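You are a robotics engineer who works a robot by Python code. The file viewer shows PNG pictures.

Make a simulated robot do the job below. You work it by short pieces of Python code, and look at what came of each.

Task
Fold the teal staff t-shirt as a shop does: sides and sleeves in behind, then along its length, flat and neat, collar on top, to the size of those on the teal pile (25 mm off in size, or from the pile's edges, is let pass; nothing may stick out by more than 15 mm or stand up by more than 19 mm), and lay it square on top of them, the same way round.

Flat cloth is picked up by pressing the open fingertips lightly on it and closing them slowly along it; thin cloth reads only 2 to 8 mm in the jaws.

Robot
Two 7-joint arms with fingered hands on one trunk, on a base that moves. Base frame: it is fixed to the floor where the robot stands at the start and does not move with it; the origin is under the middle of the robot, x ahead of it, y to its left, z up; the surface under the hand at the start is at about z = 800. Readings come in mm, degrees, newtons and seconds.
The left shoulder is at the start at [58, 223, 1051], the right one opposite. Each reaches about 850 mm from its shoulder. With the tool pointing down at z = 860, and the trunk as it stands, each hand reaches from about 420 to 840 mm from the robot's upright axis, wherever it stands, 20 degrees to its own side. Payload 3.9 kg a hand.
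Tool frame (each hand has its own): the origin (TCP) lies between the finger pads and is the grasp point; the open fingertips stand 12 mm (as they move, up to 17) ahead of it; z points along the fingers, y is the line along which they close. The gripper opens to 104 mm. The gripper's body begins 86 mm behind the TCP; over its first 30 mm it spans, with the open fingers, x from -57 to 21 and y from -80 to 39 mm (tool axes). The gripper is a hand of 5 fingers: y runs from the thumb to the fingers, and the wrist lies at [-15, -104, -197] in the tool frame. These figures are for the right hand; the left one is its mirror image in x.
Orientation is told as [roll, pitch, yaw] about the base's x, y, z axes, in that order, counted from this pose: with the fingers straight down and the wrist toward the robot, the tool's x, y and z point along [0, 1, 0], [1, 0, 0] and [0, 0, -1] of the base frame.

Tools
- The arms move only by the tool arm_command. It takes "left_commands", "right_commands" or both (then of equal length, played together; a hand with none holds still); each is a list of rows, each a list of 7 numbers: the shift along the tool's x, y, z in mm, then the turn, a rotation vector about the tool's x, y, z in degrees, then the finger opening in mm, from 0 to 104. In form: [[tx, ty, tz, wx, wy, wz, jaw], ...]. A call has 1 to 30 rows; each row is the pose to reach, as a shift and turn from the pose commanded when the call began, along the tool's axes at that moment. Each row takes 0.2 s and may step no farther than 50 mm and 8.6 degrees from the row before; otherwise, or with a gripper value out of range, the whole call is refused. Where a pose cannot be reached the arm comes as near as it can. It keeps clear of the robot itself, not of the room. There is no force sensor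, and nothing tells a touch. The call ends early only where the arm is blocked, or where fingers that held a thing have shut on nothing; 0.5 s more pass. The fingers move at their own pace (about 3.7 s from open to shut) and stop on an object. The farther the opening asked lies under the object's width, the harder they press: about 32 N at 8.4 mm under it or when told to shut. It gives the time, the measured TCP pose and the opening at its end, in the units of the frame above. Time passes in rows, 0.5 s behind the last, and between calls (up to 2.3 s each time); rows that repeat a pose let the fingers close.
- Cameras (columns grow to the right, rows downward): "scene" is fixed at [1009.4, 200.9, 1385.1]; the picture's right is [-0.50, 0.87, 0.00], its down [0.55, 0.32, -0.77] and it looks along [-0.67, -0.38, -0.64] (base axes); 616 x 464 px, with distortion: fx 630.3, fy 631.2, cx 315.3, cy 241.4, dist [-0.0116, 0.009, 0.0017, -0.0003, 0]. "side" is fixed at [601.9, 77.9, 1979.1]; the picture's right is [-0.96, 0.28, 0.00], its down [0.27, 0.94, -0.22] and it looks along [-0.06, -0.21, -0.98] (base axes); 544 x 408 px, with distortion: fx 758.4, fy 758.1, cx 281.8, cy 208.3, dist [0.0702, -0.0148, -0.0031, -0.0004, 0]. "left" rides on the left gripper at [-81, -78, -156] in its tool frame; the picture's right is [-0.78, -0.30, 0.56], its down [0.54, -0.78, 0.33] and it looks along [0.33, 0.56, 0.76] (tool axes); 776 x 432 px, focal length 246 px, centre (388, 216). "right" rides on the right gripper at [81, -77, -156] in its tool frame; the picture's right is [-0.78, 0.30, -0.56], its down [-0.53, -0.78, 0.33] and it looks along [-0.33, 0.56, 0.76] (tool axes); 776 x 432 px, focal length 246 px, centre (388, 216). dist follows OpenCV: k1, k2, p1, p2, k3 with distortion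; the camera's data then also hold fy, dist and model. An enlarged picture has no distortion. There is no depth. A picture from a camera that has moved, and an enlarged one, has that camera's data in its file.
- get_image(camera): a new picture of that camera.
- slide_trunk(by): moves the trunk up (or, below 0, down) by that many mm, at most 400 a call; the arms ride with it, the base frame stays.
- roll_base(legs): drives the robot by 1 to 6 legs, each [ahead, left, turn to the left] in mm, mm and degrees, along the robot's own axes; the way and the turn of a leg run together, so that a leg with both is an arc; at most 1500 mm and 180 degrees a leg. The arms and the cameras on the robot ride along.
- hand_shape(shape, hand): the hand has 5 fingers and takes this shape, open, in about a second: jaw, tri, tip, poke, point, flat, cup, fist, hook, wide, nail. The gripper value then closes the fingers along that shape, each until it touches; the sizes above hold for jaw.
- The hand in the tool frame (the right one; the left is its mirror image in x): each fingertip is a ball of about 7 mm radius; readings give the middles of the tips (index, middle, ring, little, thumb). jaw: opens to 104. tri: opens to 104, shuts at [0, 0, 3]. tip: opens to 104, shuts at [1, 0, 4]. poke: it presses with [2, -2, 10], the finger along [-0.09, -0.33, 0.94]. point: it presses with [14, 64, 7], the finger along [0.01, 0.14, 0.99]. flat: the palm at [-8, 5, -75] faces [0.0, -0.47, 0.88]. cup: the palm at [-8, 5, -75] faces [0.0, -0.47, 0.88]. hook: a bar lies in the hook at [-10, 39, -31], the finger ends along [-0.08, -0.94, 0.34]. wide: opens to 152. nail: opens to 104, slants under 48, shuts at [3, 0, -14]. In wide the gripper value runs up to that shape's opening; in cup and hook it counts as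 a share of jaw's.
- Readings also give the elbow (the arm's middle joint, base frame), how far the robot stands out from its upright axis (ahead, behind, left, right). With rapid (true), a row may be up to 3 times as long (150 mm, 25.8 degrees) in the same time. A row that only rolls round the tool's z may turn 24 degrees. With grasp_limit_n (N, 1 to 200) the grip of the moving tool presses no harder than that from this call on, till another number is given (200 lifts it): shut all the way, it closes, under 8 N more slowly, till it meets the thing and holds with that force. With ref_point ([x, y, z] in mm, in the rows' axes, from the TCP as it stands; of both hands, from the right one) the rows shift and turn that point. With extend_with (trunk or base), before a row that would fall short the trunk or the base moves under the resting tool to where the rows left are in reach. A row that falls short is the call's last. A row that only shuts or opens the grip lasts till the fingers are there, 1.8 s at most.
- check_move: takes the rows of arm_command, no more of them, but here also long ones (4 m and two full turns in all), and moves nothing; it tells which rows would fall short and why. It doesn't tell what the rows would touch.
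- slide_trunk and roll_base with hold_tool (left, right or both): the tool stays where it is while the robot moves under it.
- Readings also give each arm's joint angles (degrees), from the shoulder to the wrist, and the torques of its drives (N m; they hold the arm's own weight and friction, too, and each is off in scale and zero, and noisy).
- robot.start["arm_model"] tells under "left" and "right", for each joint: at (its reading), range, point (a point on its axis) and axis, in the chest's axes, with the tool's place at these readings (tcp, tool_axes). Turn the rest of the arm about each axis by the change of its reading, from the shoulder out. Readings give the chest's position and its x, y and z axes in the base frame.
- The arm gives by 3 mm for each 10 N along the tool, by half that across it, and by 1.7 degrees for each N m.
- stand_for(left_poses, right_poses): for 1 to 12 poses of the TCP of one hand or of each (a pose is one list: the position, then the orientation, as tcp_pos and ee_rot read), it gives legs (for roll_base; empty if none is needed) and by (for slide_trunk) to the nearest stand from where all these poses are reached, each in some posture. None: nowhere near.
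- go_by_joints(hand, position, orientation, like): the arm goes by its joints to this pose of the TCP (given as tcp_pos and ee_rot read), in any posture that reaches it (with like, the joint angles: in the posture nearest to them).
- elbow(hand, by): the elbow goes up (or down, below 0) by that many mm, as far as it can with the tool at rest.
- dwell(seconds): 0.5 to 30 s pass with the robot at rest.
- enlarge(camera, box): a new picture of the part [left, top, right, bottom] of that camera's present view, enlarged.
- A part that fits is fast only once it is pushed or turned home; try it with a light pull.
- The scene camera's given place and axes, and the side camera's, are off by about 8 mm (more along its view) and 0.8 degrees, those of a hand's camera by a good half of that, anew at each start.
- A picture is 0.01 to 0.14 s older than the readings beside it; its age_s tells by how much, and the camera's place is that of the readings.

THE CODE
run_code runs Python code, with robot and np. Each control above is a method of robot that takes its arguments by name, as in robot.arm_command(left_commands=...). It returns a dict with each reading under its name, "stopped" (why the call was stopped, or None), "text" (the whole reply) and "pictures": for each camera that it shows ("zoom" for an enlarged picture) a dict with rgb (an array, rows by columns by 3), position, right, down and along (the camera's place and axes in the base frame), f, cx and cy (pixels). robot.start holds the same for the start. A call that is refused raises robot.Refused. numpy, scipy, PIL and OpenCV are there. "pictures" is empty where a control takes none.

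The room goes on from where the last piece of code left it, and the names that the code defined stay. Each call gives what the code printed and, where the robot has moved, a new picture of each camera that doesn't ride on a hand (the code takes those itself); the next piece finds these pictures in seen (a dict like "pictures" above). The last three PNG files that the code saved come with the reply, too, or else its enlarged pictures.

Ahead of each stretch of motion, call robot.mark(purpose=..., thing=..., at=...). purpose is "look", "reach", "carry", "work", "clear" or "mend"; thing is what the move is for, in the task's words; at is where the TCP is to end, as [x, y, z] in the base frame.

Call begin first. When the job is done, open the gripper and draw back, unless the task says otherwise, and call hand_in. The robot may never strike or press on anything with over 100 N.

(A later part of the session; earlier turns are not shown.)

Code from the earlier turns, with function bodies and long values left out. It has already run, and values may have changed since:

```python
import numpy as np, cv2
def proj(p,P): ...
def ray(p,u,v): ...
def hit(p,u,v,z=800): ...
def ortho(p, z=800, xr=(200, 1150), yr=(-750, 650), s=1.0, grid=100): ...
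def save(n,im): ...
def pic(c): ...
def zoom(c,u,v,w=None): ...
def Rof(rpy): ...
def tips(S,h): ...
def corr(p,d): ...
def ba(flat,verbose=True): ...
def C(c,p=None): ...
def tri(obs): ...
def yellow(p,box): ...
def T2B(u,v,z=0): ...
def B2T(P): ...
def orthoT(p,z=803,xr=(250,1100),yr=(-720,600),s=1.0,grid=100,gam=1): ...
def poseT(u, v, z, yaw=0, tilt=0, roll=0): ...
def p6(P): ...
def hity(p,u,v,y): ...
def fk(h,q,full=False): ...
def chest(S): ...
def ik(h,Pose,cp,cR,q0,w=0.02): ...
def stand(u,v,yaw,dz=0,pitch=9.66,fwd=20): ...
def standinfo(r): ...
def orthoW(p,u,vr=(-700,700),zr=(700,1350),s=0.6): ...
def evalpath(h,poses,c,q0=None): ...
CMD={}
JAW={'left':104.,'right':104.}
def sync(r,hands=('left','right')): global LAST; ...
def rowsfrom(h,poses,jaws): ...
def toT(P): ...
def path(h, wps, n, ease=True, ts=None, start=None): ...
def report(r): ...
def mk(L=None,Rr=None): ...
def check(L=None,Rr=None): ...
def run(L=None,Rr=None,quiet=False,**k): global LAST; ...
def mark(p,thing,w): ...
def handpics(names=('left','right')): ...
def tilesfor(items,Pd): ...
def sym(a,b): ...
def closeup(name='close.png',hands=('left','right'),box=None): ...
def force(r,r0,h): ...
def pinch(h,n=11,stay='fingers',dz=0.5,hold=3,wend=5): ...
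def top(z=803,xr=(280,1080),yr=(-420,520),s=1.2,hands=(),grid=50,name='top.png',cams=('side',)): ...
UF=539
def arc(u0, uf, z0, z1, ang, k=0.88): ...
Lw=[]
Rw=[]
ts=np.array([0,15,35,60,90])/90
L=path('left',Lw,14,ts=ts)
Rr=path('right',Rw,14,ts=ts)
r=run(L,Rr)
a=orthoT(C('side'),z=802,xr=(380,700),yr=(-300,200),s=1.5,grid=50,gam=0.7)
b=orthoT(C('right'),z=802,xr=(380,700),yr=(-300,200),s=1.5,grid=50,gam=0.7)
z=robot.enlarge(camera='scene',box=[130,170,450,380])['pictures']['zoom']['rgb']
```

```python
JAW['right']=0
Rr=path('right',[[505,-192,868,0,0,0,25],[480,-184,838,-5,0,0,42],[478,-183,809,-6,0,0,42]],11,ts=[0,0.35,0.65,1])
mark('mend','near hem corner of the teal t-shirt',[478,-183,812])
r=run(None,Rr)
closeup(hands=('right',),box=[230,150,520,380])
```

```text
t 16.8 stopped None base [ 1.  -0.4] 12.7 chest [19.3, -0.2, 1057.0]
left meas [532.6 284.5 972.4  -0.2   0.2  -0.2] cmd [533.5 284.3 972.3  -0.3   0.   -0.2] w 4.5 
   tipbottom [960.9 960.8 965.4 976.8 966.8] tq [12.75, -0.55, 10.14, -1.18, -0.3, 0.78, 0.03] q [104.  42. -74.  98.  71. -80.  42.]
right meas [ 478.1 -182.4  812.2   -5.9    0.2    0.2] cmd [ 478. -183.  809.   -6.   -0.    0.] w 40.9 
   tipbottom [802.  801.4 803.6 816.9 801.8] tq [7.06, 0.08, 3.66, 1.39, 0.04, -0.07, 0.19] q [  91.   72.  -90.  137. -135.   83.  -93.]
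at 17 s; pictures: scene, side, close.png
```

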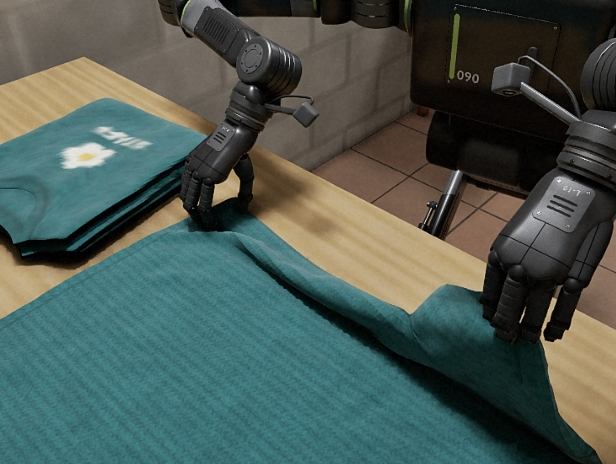

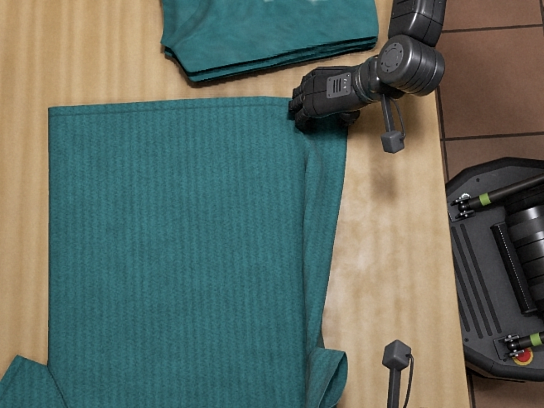

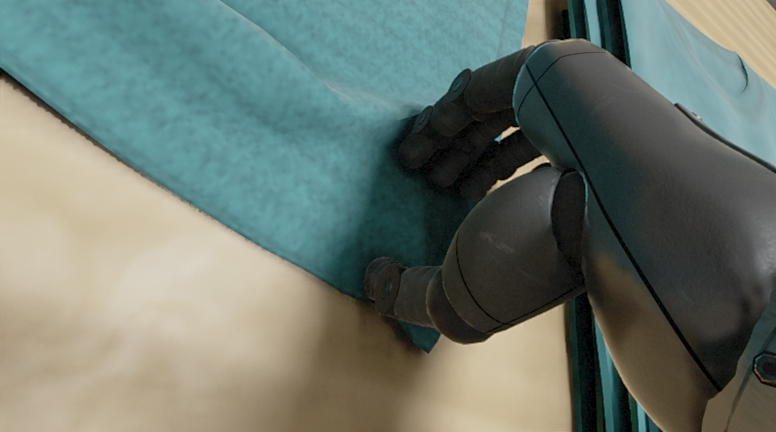

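```python
r=run(None,pinch('right',n=11,stay=0.4,dz=0));print(r['right_fingertips'])
closeup(hands=('right',),box=[260,170,486,340])
```

```text
t 20.6 stopped None base [ 1.  -0.4] 12.7 chest [19.6, 0.1, 1056.9]
left meas [532.8 284.8 972.   -0.2   0.1  -0.2] cmd [533.5 284.3 972.3  -0.3   0.   -0.2] w 4.5 
   tipbottom [960.4 960.4 965.  976.4 966.4] tq [13.45, -0.31, 10.58, -0.48, -0.26, 0.59, 0.08] q [104.  42. -74.  98.  71. -80.  42.]
right meas [ 485.7 -182.6  811.9   -5.8    0.2    0.3] cmd [ 485.4 -183.8  809.    -6.    -0.     0. ] w 7.6 
   tipbottom [801.3 802.  805.2 816.5 804.6] tq [7.75, 0.94, 3.28, 0.81, -0.12, 0.2, 0.13] q [  91.   72.  -90.  136. -135.   82.  -94.]
[[3.0, 12.8, 3.7], [-12.2, 11.3, 2.9], [-26.6, 7.0, -0.4], [-43.2, 9.1, -11.8], [1.2, -2.8, 0.3]]
at 21 s; pictures: scene, side, close.png
```

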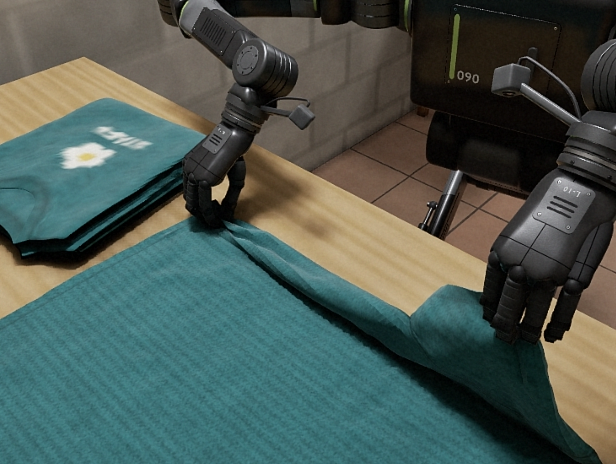

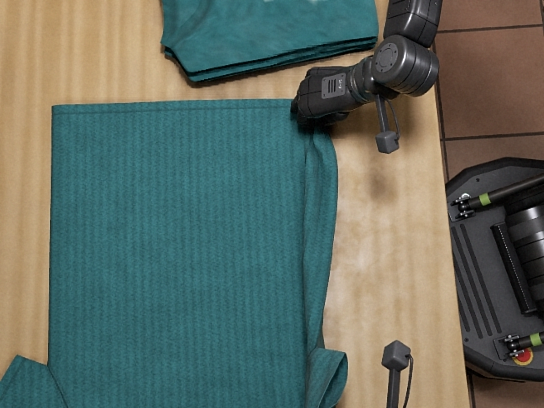

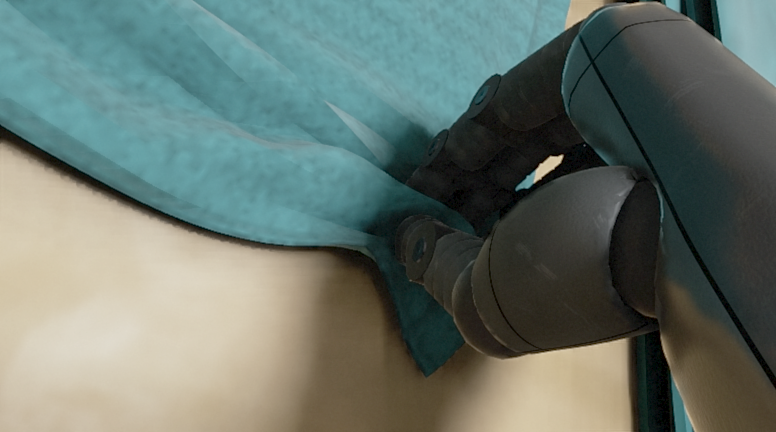

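```python
Lw=[[570,285,972,2,0,0,0],[625,286,950,5,0,0,0],[685,287,895,9,-3,0,0],[712,288,845,12,-5,0,0],[716,288,832,12,-5,0,0]]
Rw=[[492,-188,835,-4,-5,0,0],[520,-196,855,0,-14,0,0],[550,-201,850,4,-24,0,0],[569,-203,834,6,-30,0,0],[572,-203,828,6,-30,0,0]]
ts=[0,0.2,0.42,0.68,0.9,1]
L=path('left',Lw,16,ts=ts);Rr=path('right',Rw,16,ts=ts)
check(L,Rr)
```

```text
every row is in reach
left fingertips at the last pose, as now bent (base frame): [[770.0, 118.0, 829.0], [773.0, 135.0, 829.0], [766.0, 151.0, 833.0], [770.0, 165.0, 845.0], [764.0, 127.0, 835.0]]
right fingertips at the last pose, as now bent (base frame): [[521.0, -323.0, 818.0], [518.0, -337.0, 820.0], [515.0, -352.0, 825.0], [520.0, -369.0, 834.0], [510.0, -323.0, 829.0]]
at 21 s; pictures: scene, side
```

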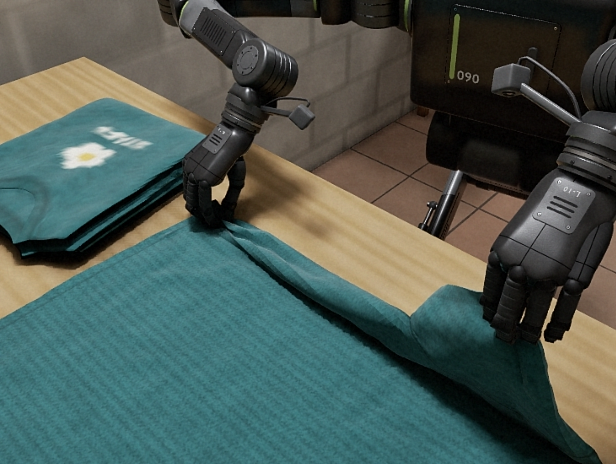

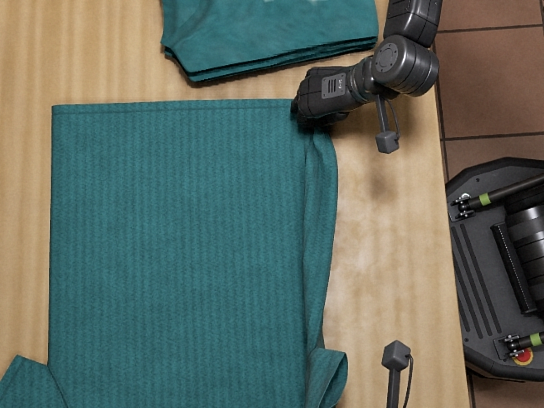

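```python
Rw=[[492,-188,835,-4,-5,0,0],[520,-195,855,1,-14,0,0],[550,-199,850,6,-24,0,0],[569,-200,834,9,-30,0,0],[572,-200,829,9,-30,0,0]]
Rr=path('right',Rw,16,ts=ts)
mark('work','fold the near side and sleeve of the teal t-shirt in',[716,288,832])
r=run(L,Rr)
P2=handpics()
top()
```

```text
t 25.1 stopped None base [ 1.  -0.4] 12.7 chest [20.5, -0.8, 1057.9]
left meas [714.4 288.3 833.5  12.2  -4.9   0. ] cmd [716. 288. 832.  12.  -5.  -0.] w 4.1 
   tipbottom [821.2 821.4 826.1 837.3 829.3] tq [17.24, -0.28, 4.99, 0.6, -0.11, 0.78, 0.0] q [ 95.   6. -76.  30.  63. -63.  25.]
right meas [ 570.7 -199.8  829.     8.7  -29.8   -0.1] cmd [ 572. -200.  829.    9.  -30.    0.] w 4.1 
   tipbottom [811.5 815.3 819.2 829.  822.9] tq [15.64, -0.12, 6.35, 0.44, -0.11, -0.19, 0.14] q [  98.   57.  -87.   90.  -96.   86. -142.]
at 25 s; pictures: scene, side, left.png, right.png, top.png
```

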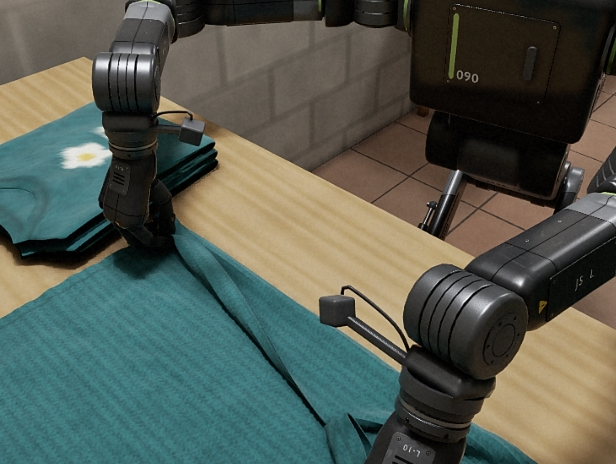

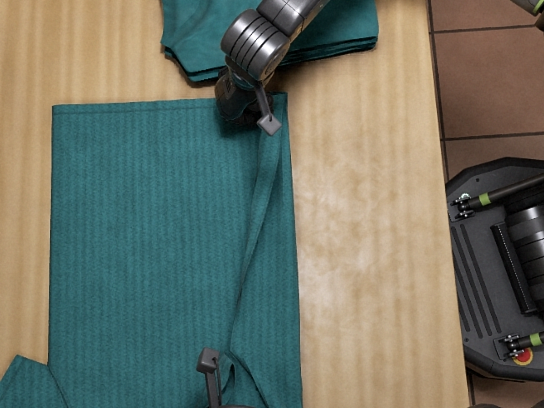

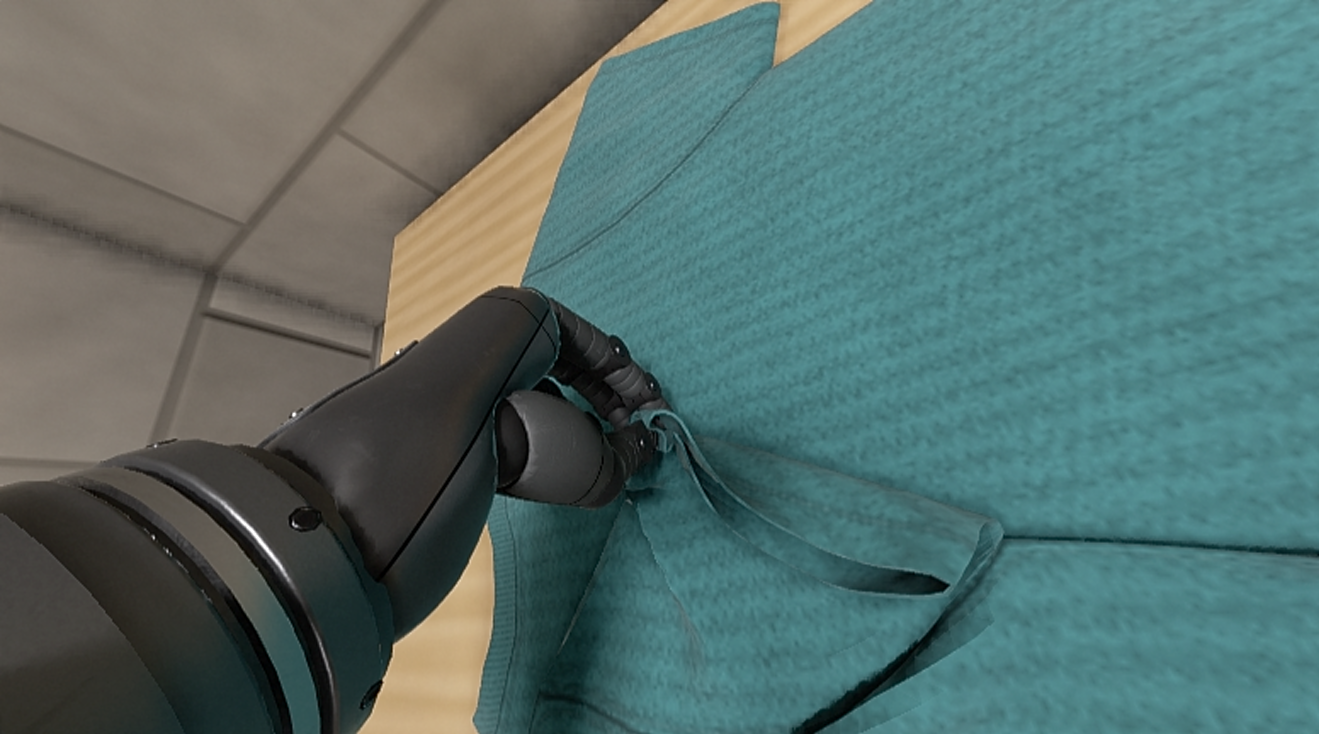

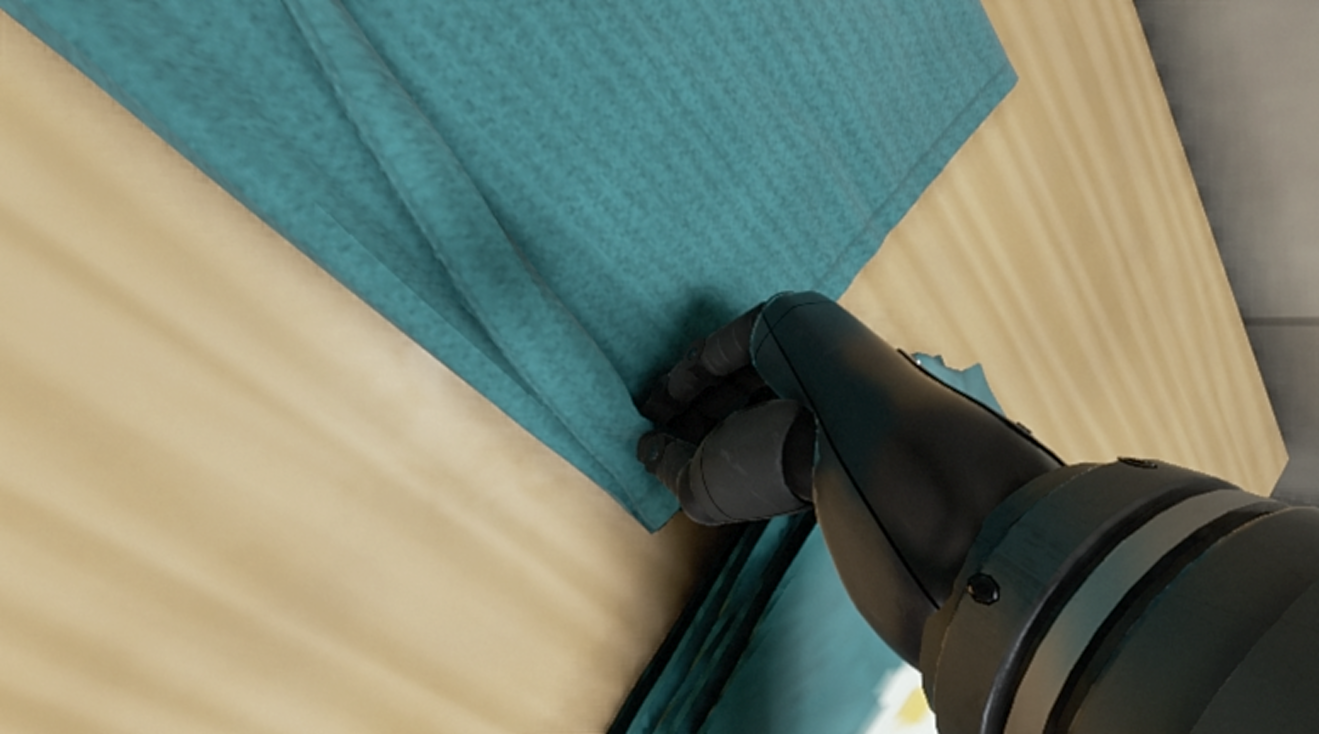

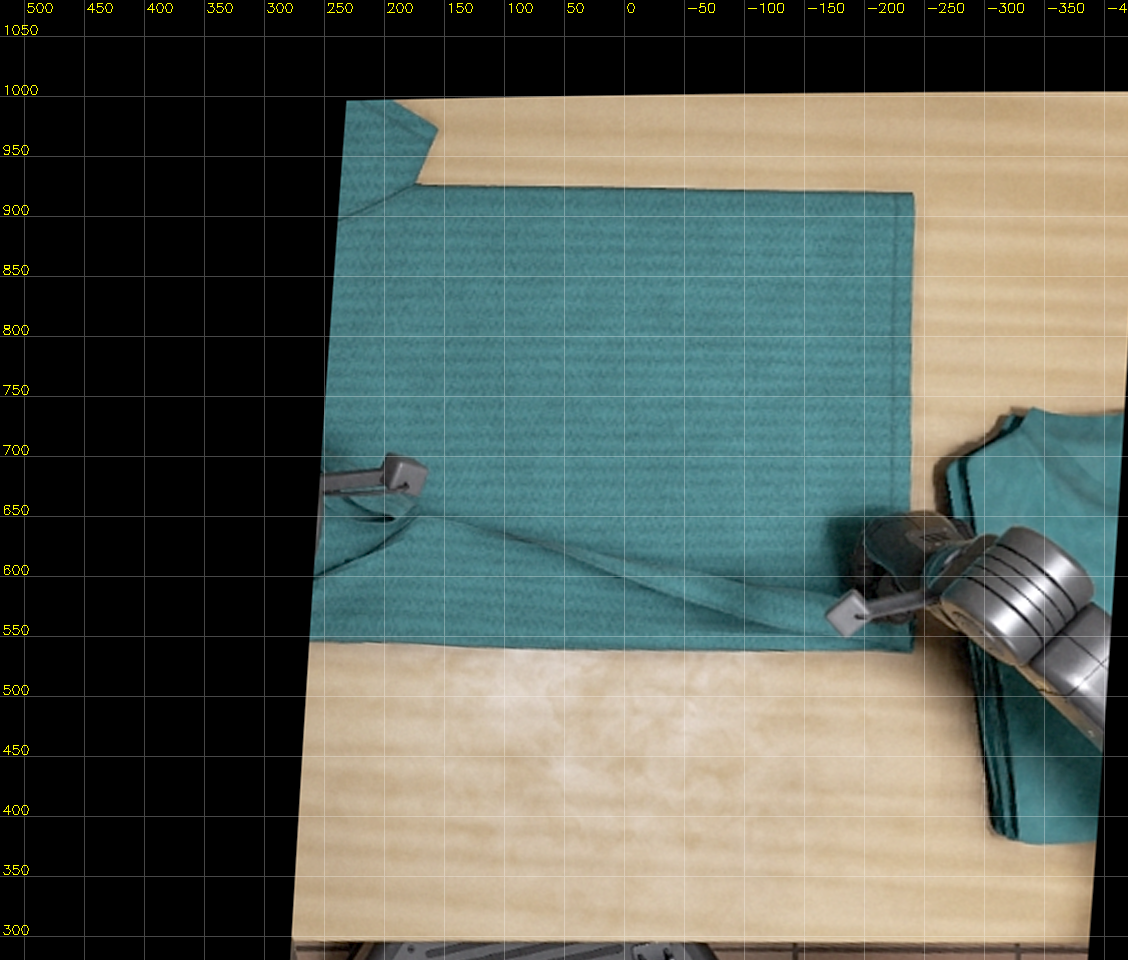

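```python
print(r['left_fingertips'],r['right_fingertips'])
a=orthoT(C('left'),z=812,xr=(520,820),yr=(100,480),s=2,grid=50,gam=0.7)
b=orthoT(C('right'),z=812,xr=(520,820),yr=(-280,100),s=2,grid=50,gam=0.7)
save('a.png',np.hstack([a,b]))
def sz(box,name='b.png',cam='scene',k=1.6,g=0.7):
    z=robot.enlarge(camera=cam,box=box)['pictures']['zoom'];save(name,cv2.resize((255*(z['rgb']/255.)**g).astype(np.uint8),None,fx=k,fy=k,interpolation=cv2.INTER_CUBIC));return z
sz([100,190,420,464])
closeup()
```

```text
[[-6.6, 9.0, 4.5], [11.3, 12.2, 4.1], [27.4, 5.5, -0.1], [41.9, 8.1, -11.5], [3.1, 3.0, -3.1]] [[6.2, 13.9, 4.1], [-11.9, 9.4, 2.4], [-27.0, 5.2, 0.3], [-43.7, 6.6, -11.8], [1.9, -2.4, 0.3]]
at 25 s; pictures: a.png, b.png, close.png
```

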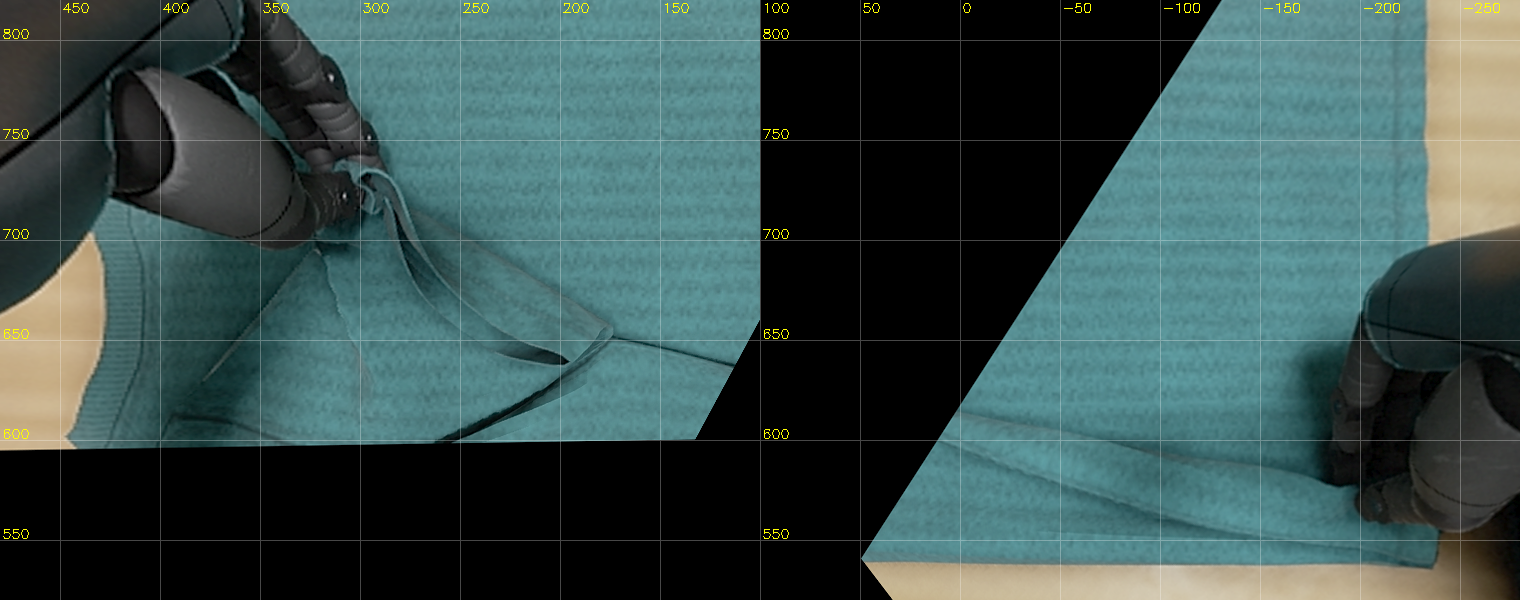

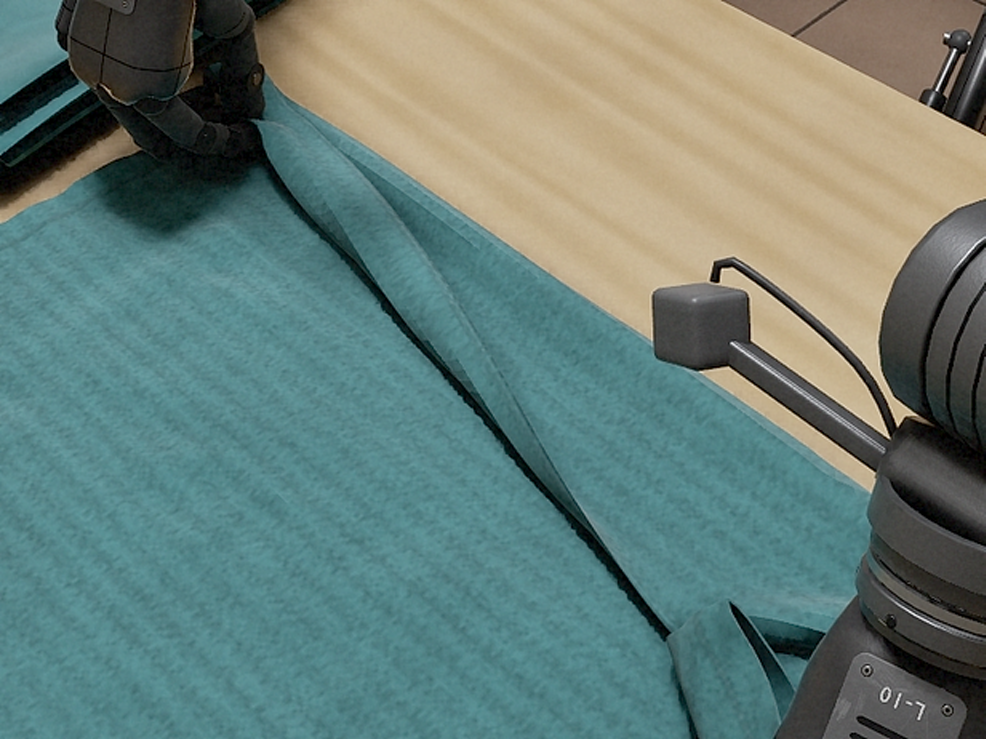

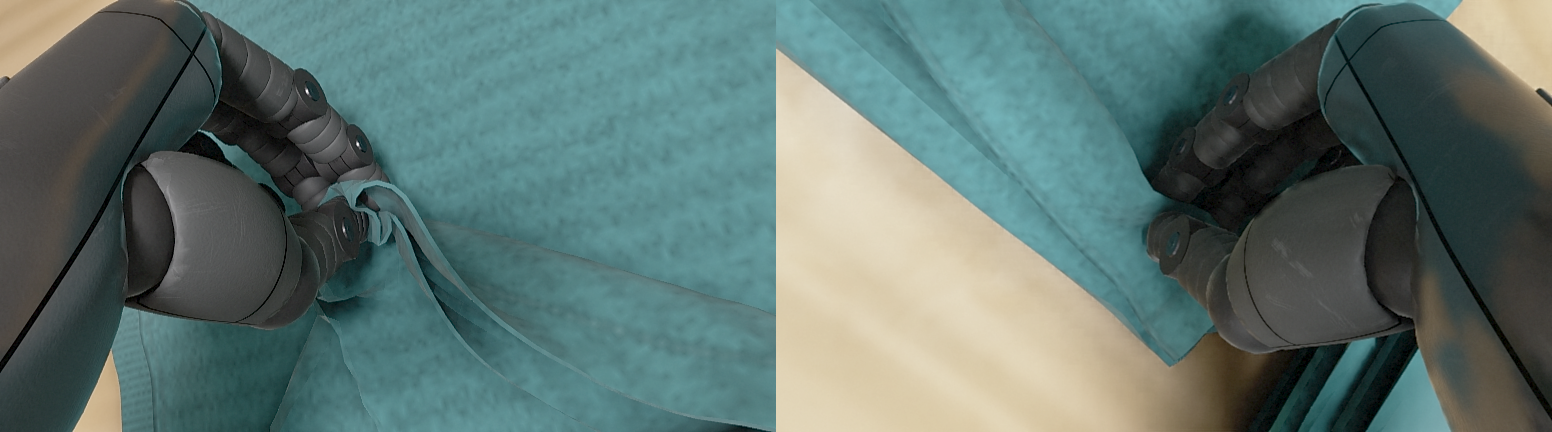

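```python
def bytip(u,v,zb,yaw,tilt,roll,w,which='thumb'):
    # TCP row that puts the thumb's (or fingers') ball bottom at (u,v,zb)
    R=poseT(0,0,0,yaw,tilt,roll)[1]
    off=np.array([0,-(w/2+7.5),3]) if which=='thumb' else np.array([0,w/2+7.5,4])
    t=np.array([u,v,zb+7])-B2T(R@off)
    return [*t,yaw,tilt,roll,w]
for h in('left','right'): print(h,[B2T(p).round() for p in tips(r,h)])
Lw=[bytip(713,287,822,12,2,0,14),bytip(716,287,815,10,10,0,26),bytip(735,287,811,5,18,0,26),bytip(765,287,809,2,26,0,24),bytip(783,287,812,0,30,0,24),bytip(785,287,850,0,30,0,24)]
Rw=[bytip(562,-201,820,9,-15,0,14),bytip(560,-201,812,9,3,0,36),bytip(590,-201,810.5,9,10,0,36),bytip(635,-201,808.5,9,12,0,36),bytip(668,-201,808,9,12,0,36),bytip(680,-195,850,9,12,0,36)]
ts=[0,0.14,0.32,0.5,0.72,0.88,1]
L=path('left',Lw,28,ts=ts,ease=False);Rr=path('right',Rw,28,ts=ts,ease=False)
print(robot.check_move(**mk(L,Rr))['text'][:600])
```

```text
left [array([724., 284., 828.]), array([724., 302., 828.]), array([714., 316., 833.]), array([714., 331., 844.]), array([717., 292., 836.])]
right [array([ 580., -192.,  819.]), array([ 579., -211.,  822.]), array([ 579., -226.,  826.]), array([ 589., -241.,  836.]), array([ 568., -198.,  830.])]
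every row is in reach
left fingertips at the last pose, as now bent (base frame): [[852.0, 94.0, 873.0], [857.0, 111.0, 874.0], [853.0, 130.0, 874.0], [853.0, 144.0, 885.0], [845.0, 106.0, 874.0]]
right fingertips at the last pose, as now bent (base frame): [[657.0, -337.0, 865.0], [652.0, -355.0, 865.0], [646.0, -369.0, 867.0], [645.0, -385.0, 879.0], [641.0, -340.0, 865.0]]
at 25 s; pictures: scene, side
```

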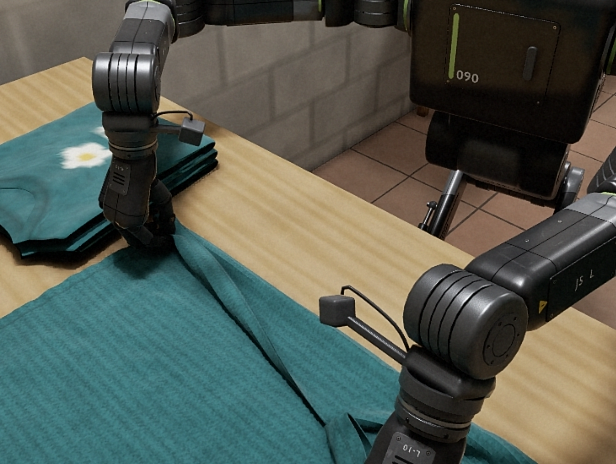

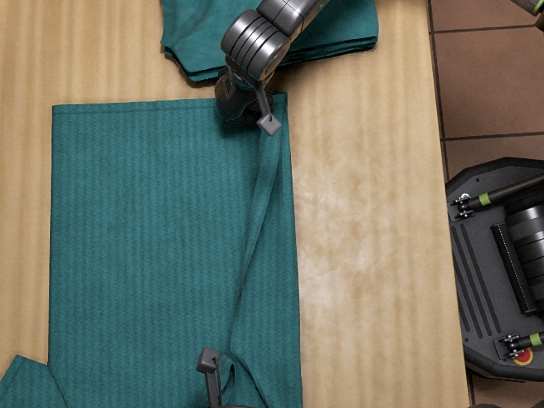

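```python
mark('work','let go and smooth the near flap of the teal t-shirt',[700,-200,825])
Lall,Rall=L,Rr
r=run(Lall[:9],Rall[:9])
sz([100,190,420,464])
closeup(box=[250,150,530,380])
```

```text
t 27.6 stopped None base [ 1.  -0.4] 12.7 chest [20.4, -0.9, 1057.1]
left meas [733.8 290.4 829.9   9.9  10.4   0.1] cmd [735.5 290.4 828.5  10.   10.1   0. ] w 25.4 
   tipbottom [822.5 822.9 826.2 840.  815.5] tq [16.99, 0.6, 8.08, 0.68, -0.15, 0.94, 0.01] q [ 92.  16. -83.  49.  52. -50.  41.]
right meas [ 582.8 -197.1  824.     9.2    3.1   -0. ] cmd [ 585.1 -197.   823.3    9.     3.1   -0. ] w 34.4 
   tipbottom [814.7 814.5 818.6 830.3 812.4] tq [11.69, 1.11, 6.6, 0.72, -0.51, -0.5, 0.18] q [  91.   72.  -86.  116. -128.   62. -122.]
at 28 s; pictures: scene, side, b.png, close.png
```

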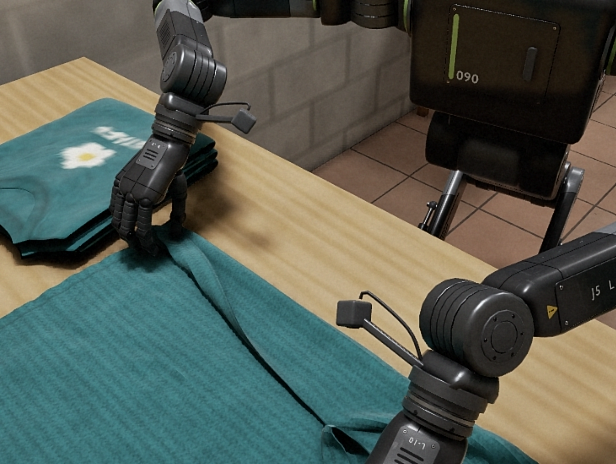

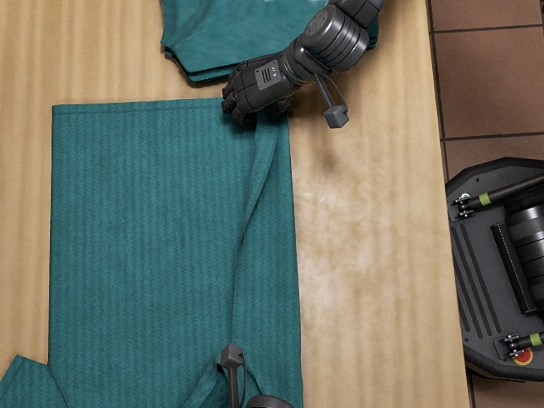

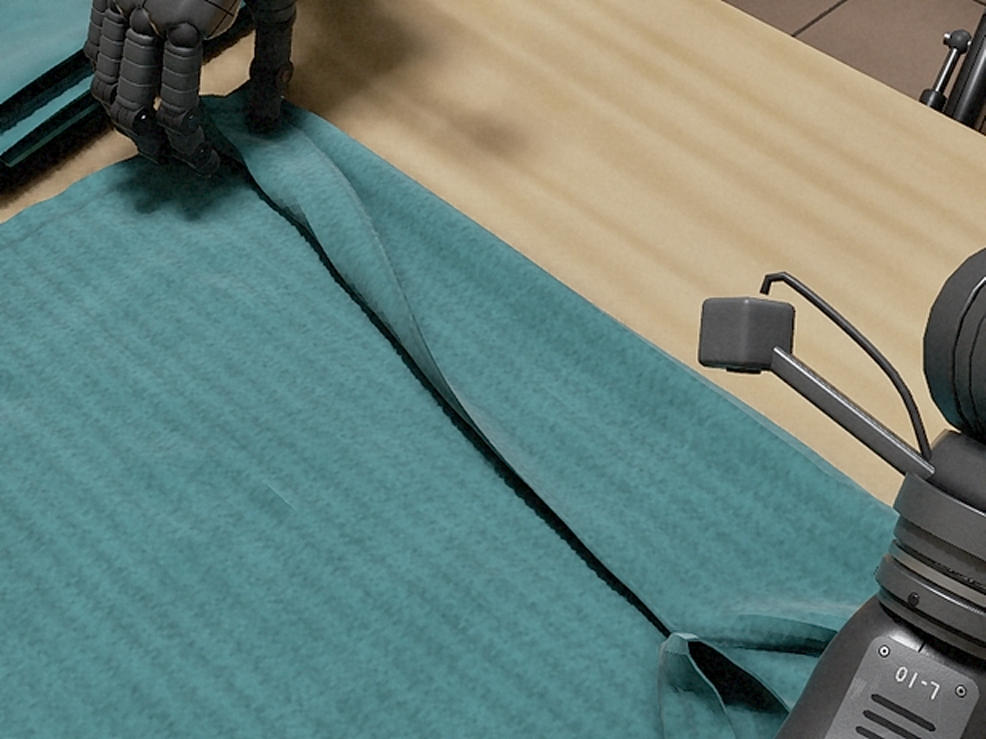

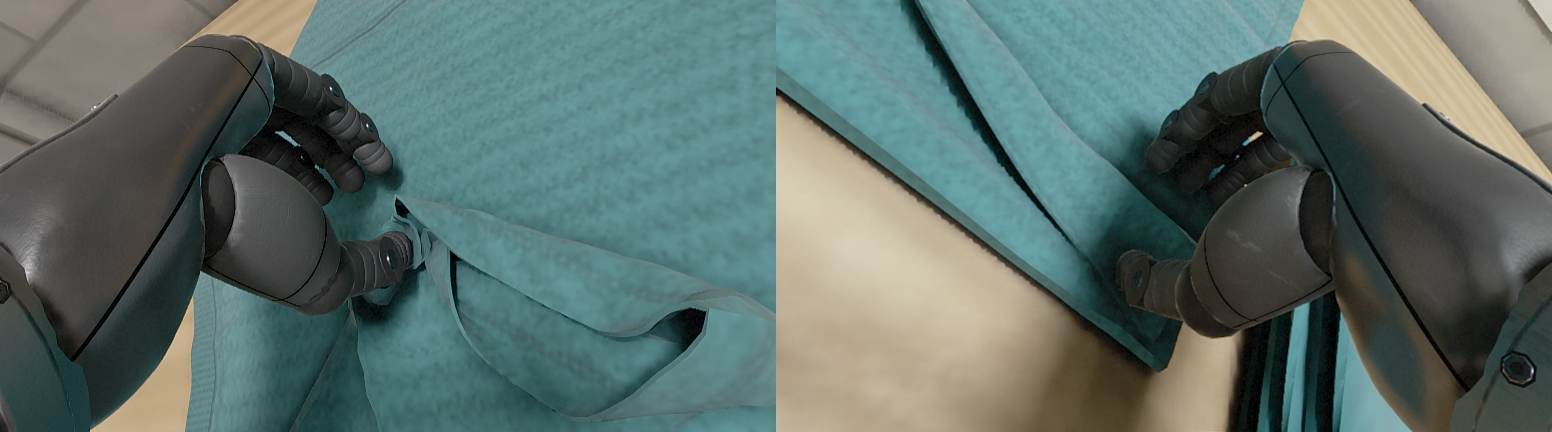

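```python
Lw=[bytip(730,286,810,6,17,0,26),bytip(762,286,807.5,2,26,0,24),bytip(783,286,808,0,30,0,24),bytip(785,286,850,0,30,0,24)]
Rw=[bytip(570,-201,808.5,9,8,0,36),bytip(625,-201,807,9,12,0,36),bytip(664,-201,807,9,12,0,36),bytip(676,-195,850,9,12,0,36)]
ts=[0,0.2,0.55,0.8,1]
L=path('left',Lw,20,ts=ts,ease=False);Rr=path('right',Rw,20,ts=ts,ease=False)
r=run(L,Rr)
sz([100,190,420,464])
P2=handpics()
```

```text
t 32.2 stopped None base [ 1.  -0.4] 12.7 chest [20.7, -0.9, 1057.2]
left meas [798.6 287.3 870.8   0.3  30.   -0. ] cmd [800.4 286.  869.3  -0.   30.    0. ] w 24.7 
   tipbottom [870.1 870.1 873.3 884.4 851.4] tq [17.41, -0.59, 6.83, 0.26, -0.05, 1.16, 0.01] q [ 92.  12. -84.  39.  49. -24.  36.]
right meas [ 698.3 -191.6  866.5    9.2   11.8   -0. ] cmd [ 700.  -191.2  865.2    9.    12.     0. ] w 34.9 
   tipbottom [861.4 860.8 864.8 876.6 850.9] tq [14.56, 0.48, 7.35, 1.03, -0.62, -0.71, 0.22] q [  96.   61.  -87.   96. -127.   54. -130.]
at 32 s; pictures: scene, side, b.png, left.png, right.png
```

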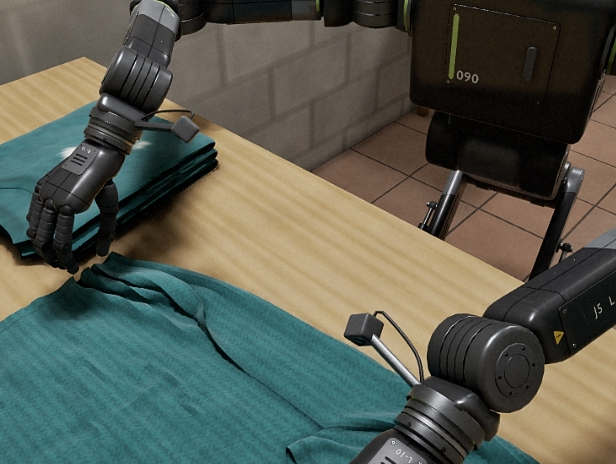

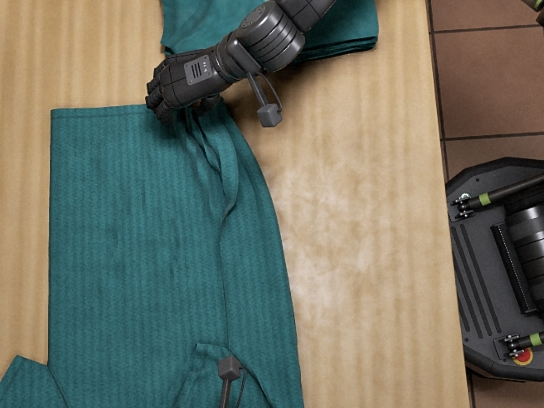

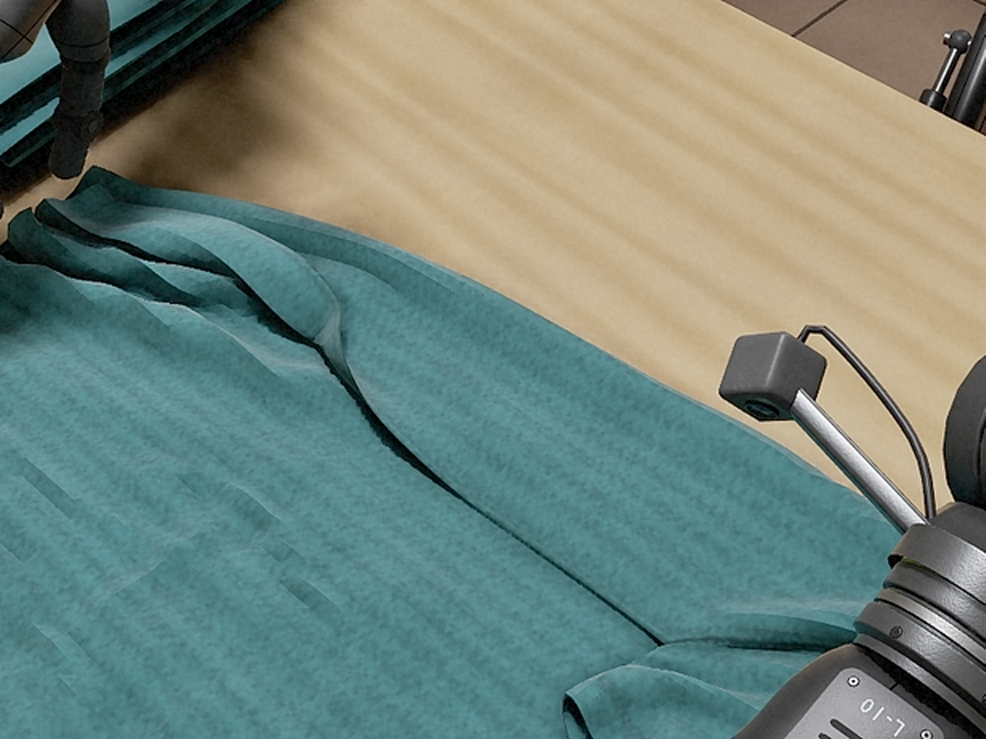

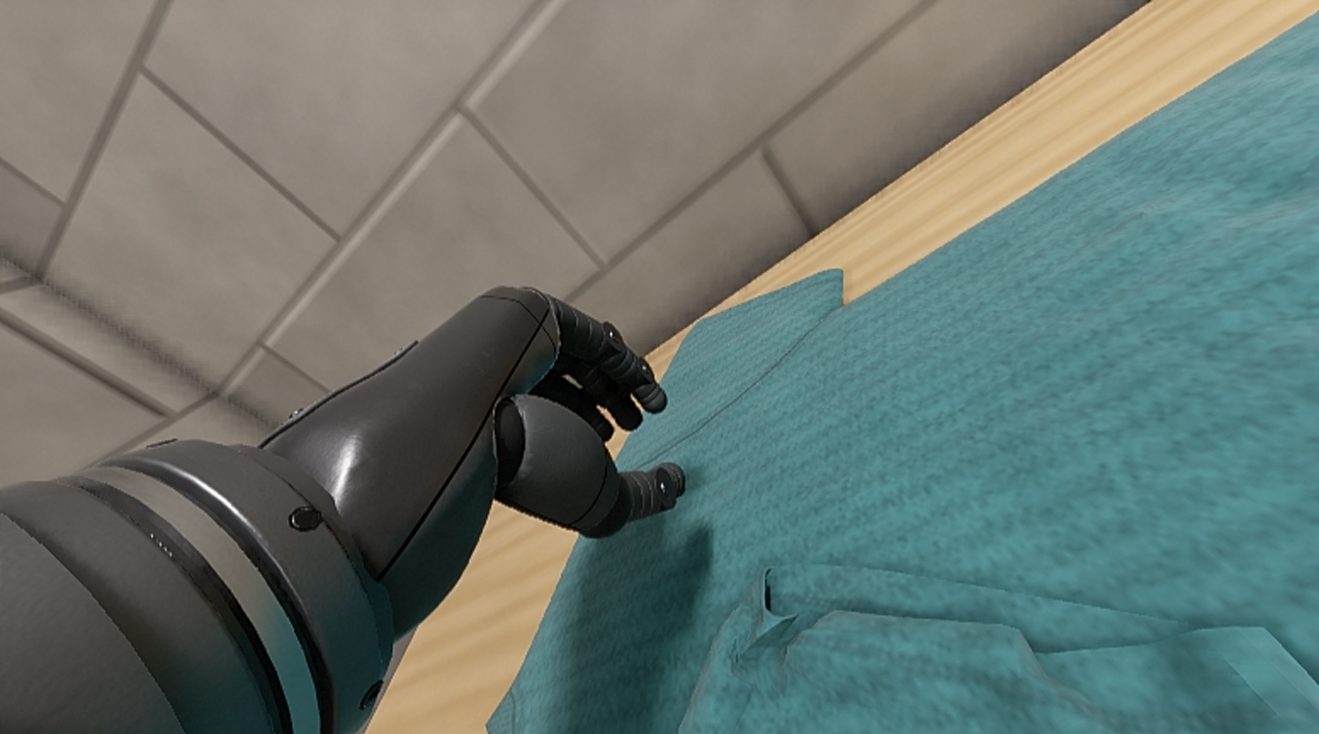

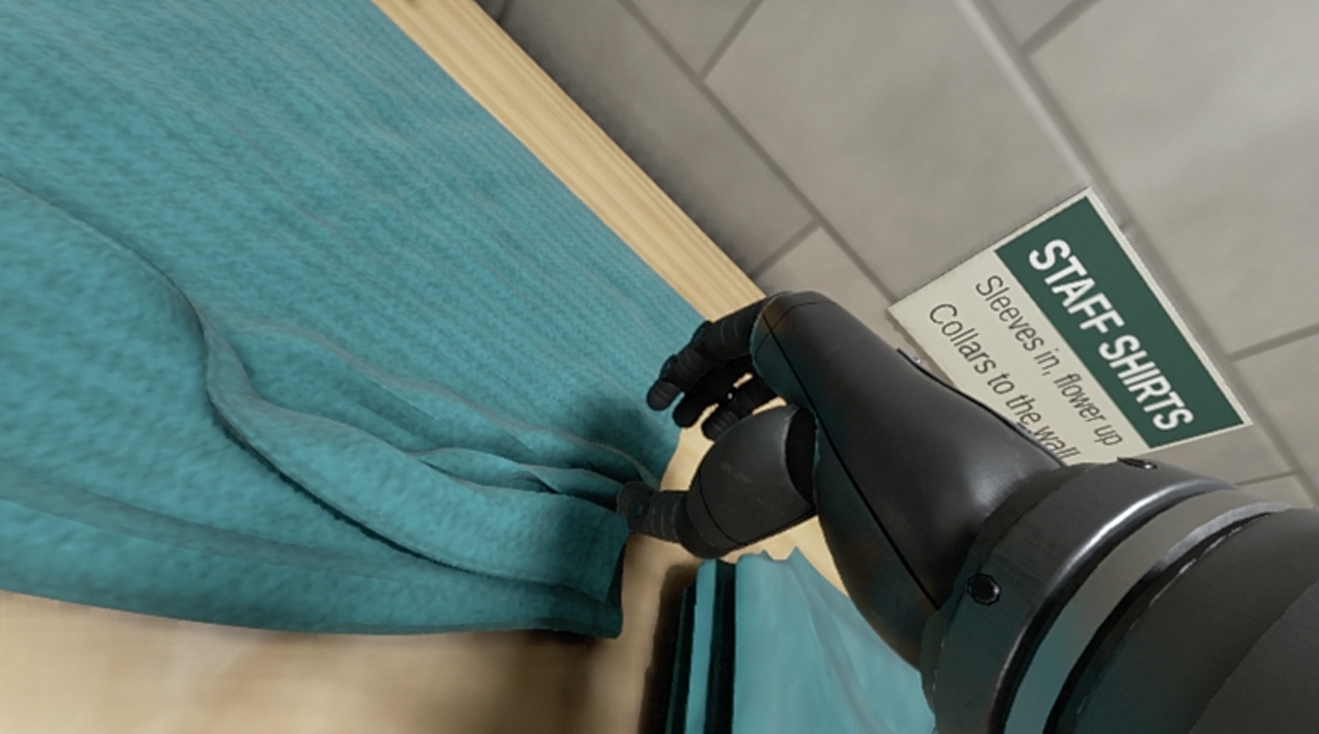

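```python
a=orthoT(C('side'),z=806,xr=(500,960),yr=(-300,280),s=1.4,grid=50,gam=0.7)
b=orthoT(C('scene'),z=806,xr=(500,960),yr=(-300,280),s=1.4,grid=50,gam=0.7)
save('a.png',np.hstack([a,b]))
a=orthoT(C('left'),z=808,xr=(640,1090),yr=(60,480),s=1.6,grid=50,gam=0.7)
b=orthoT(C('right'),z=810,xr=(550,1000),yr=(-300,120),s=1.6,grid=50,gam=0.7)
save('c.png',np.hstack([a,b]))
sz([40,220,240,370])
```

```text
at 32 s; pictures: a.png, c.png, b.png
```

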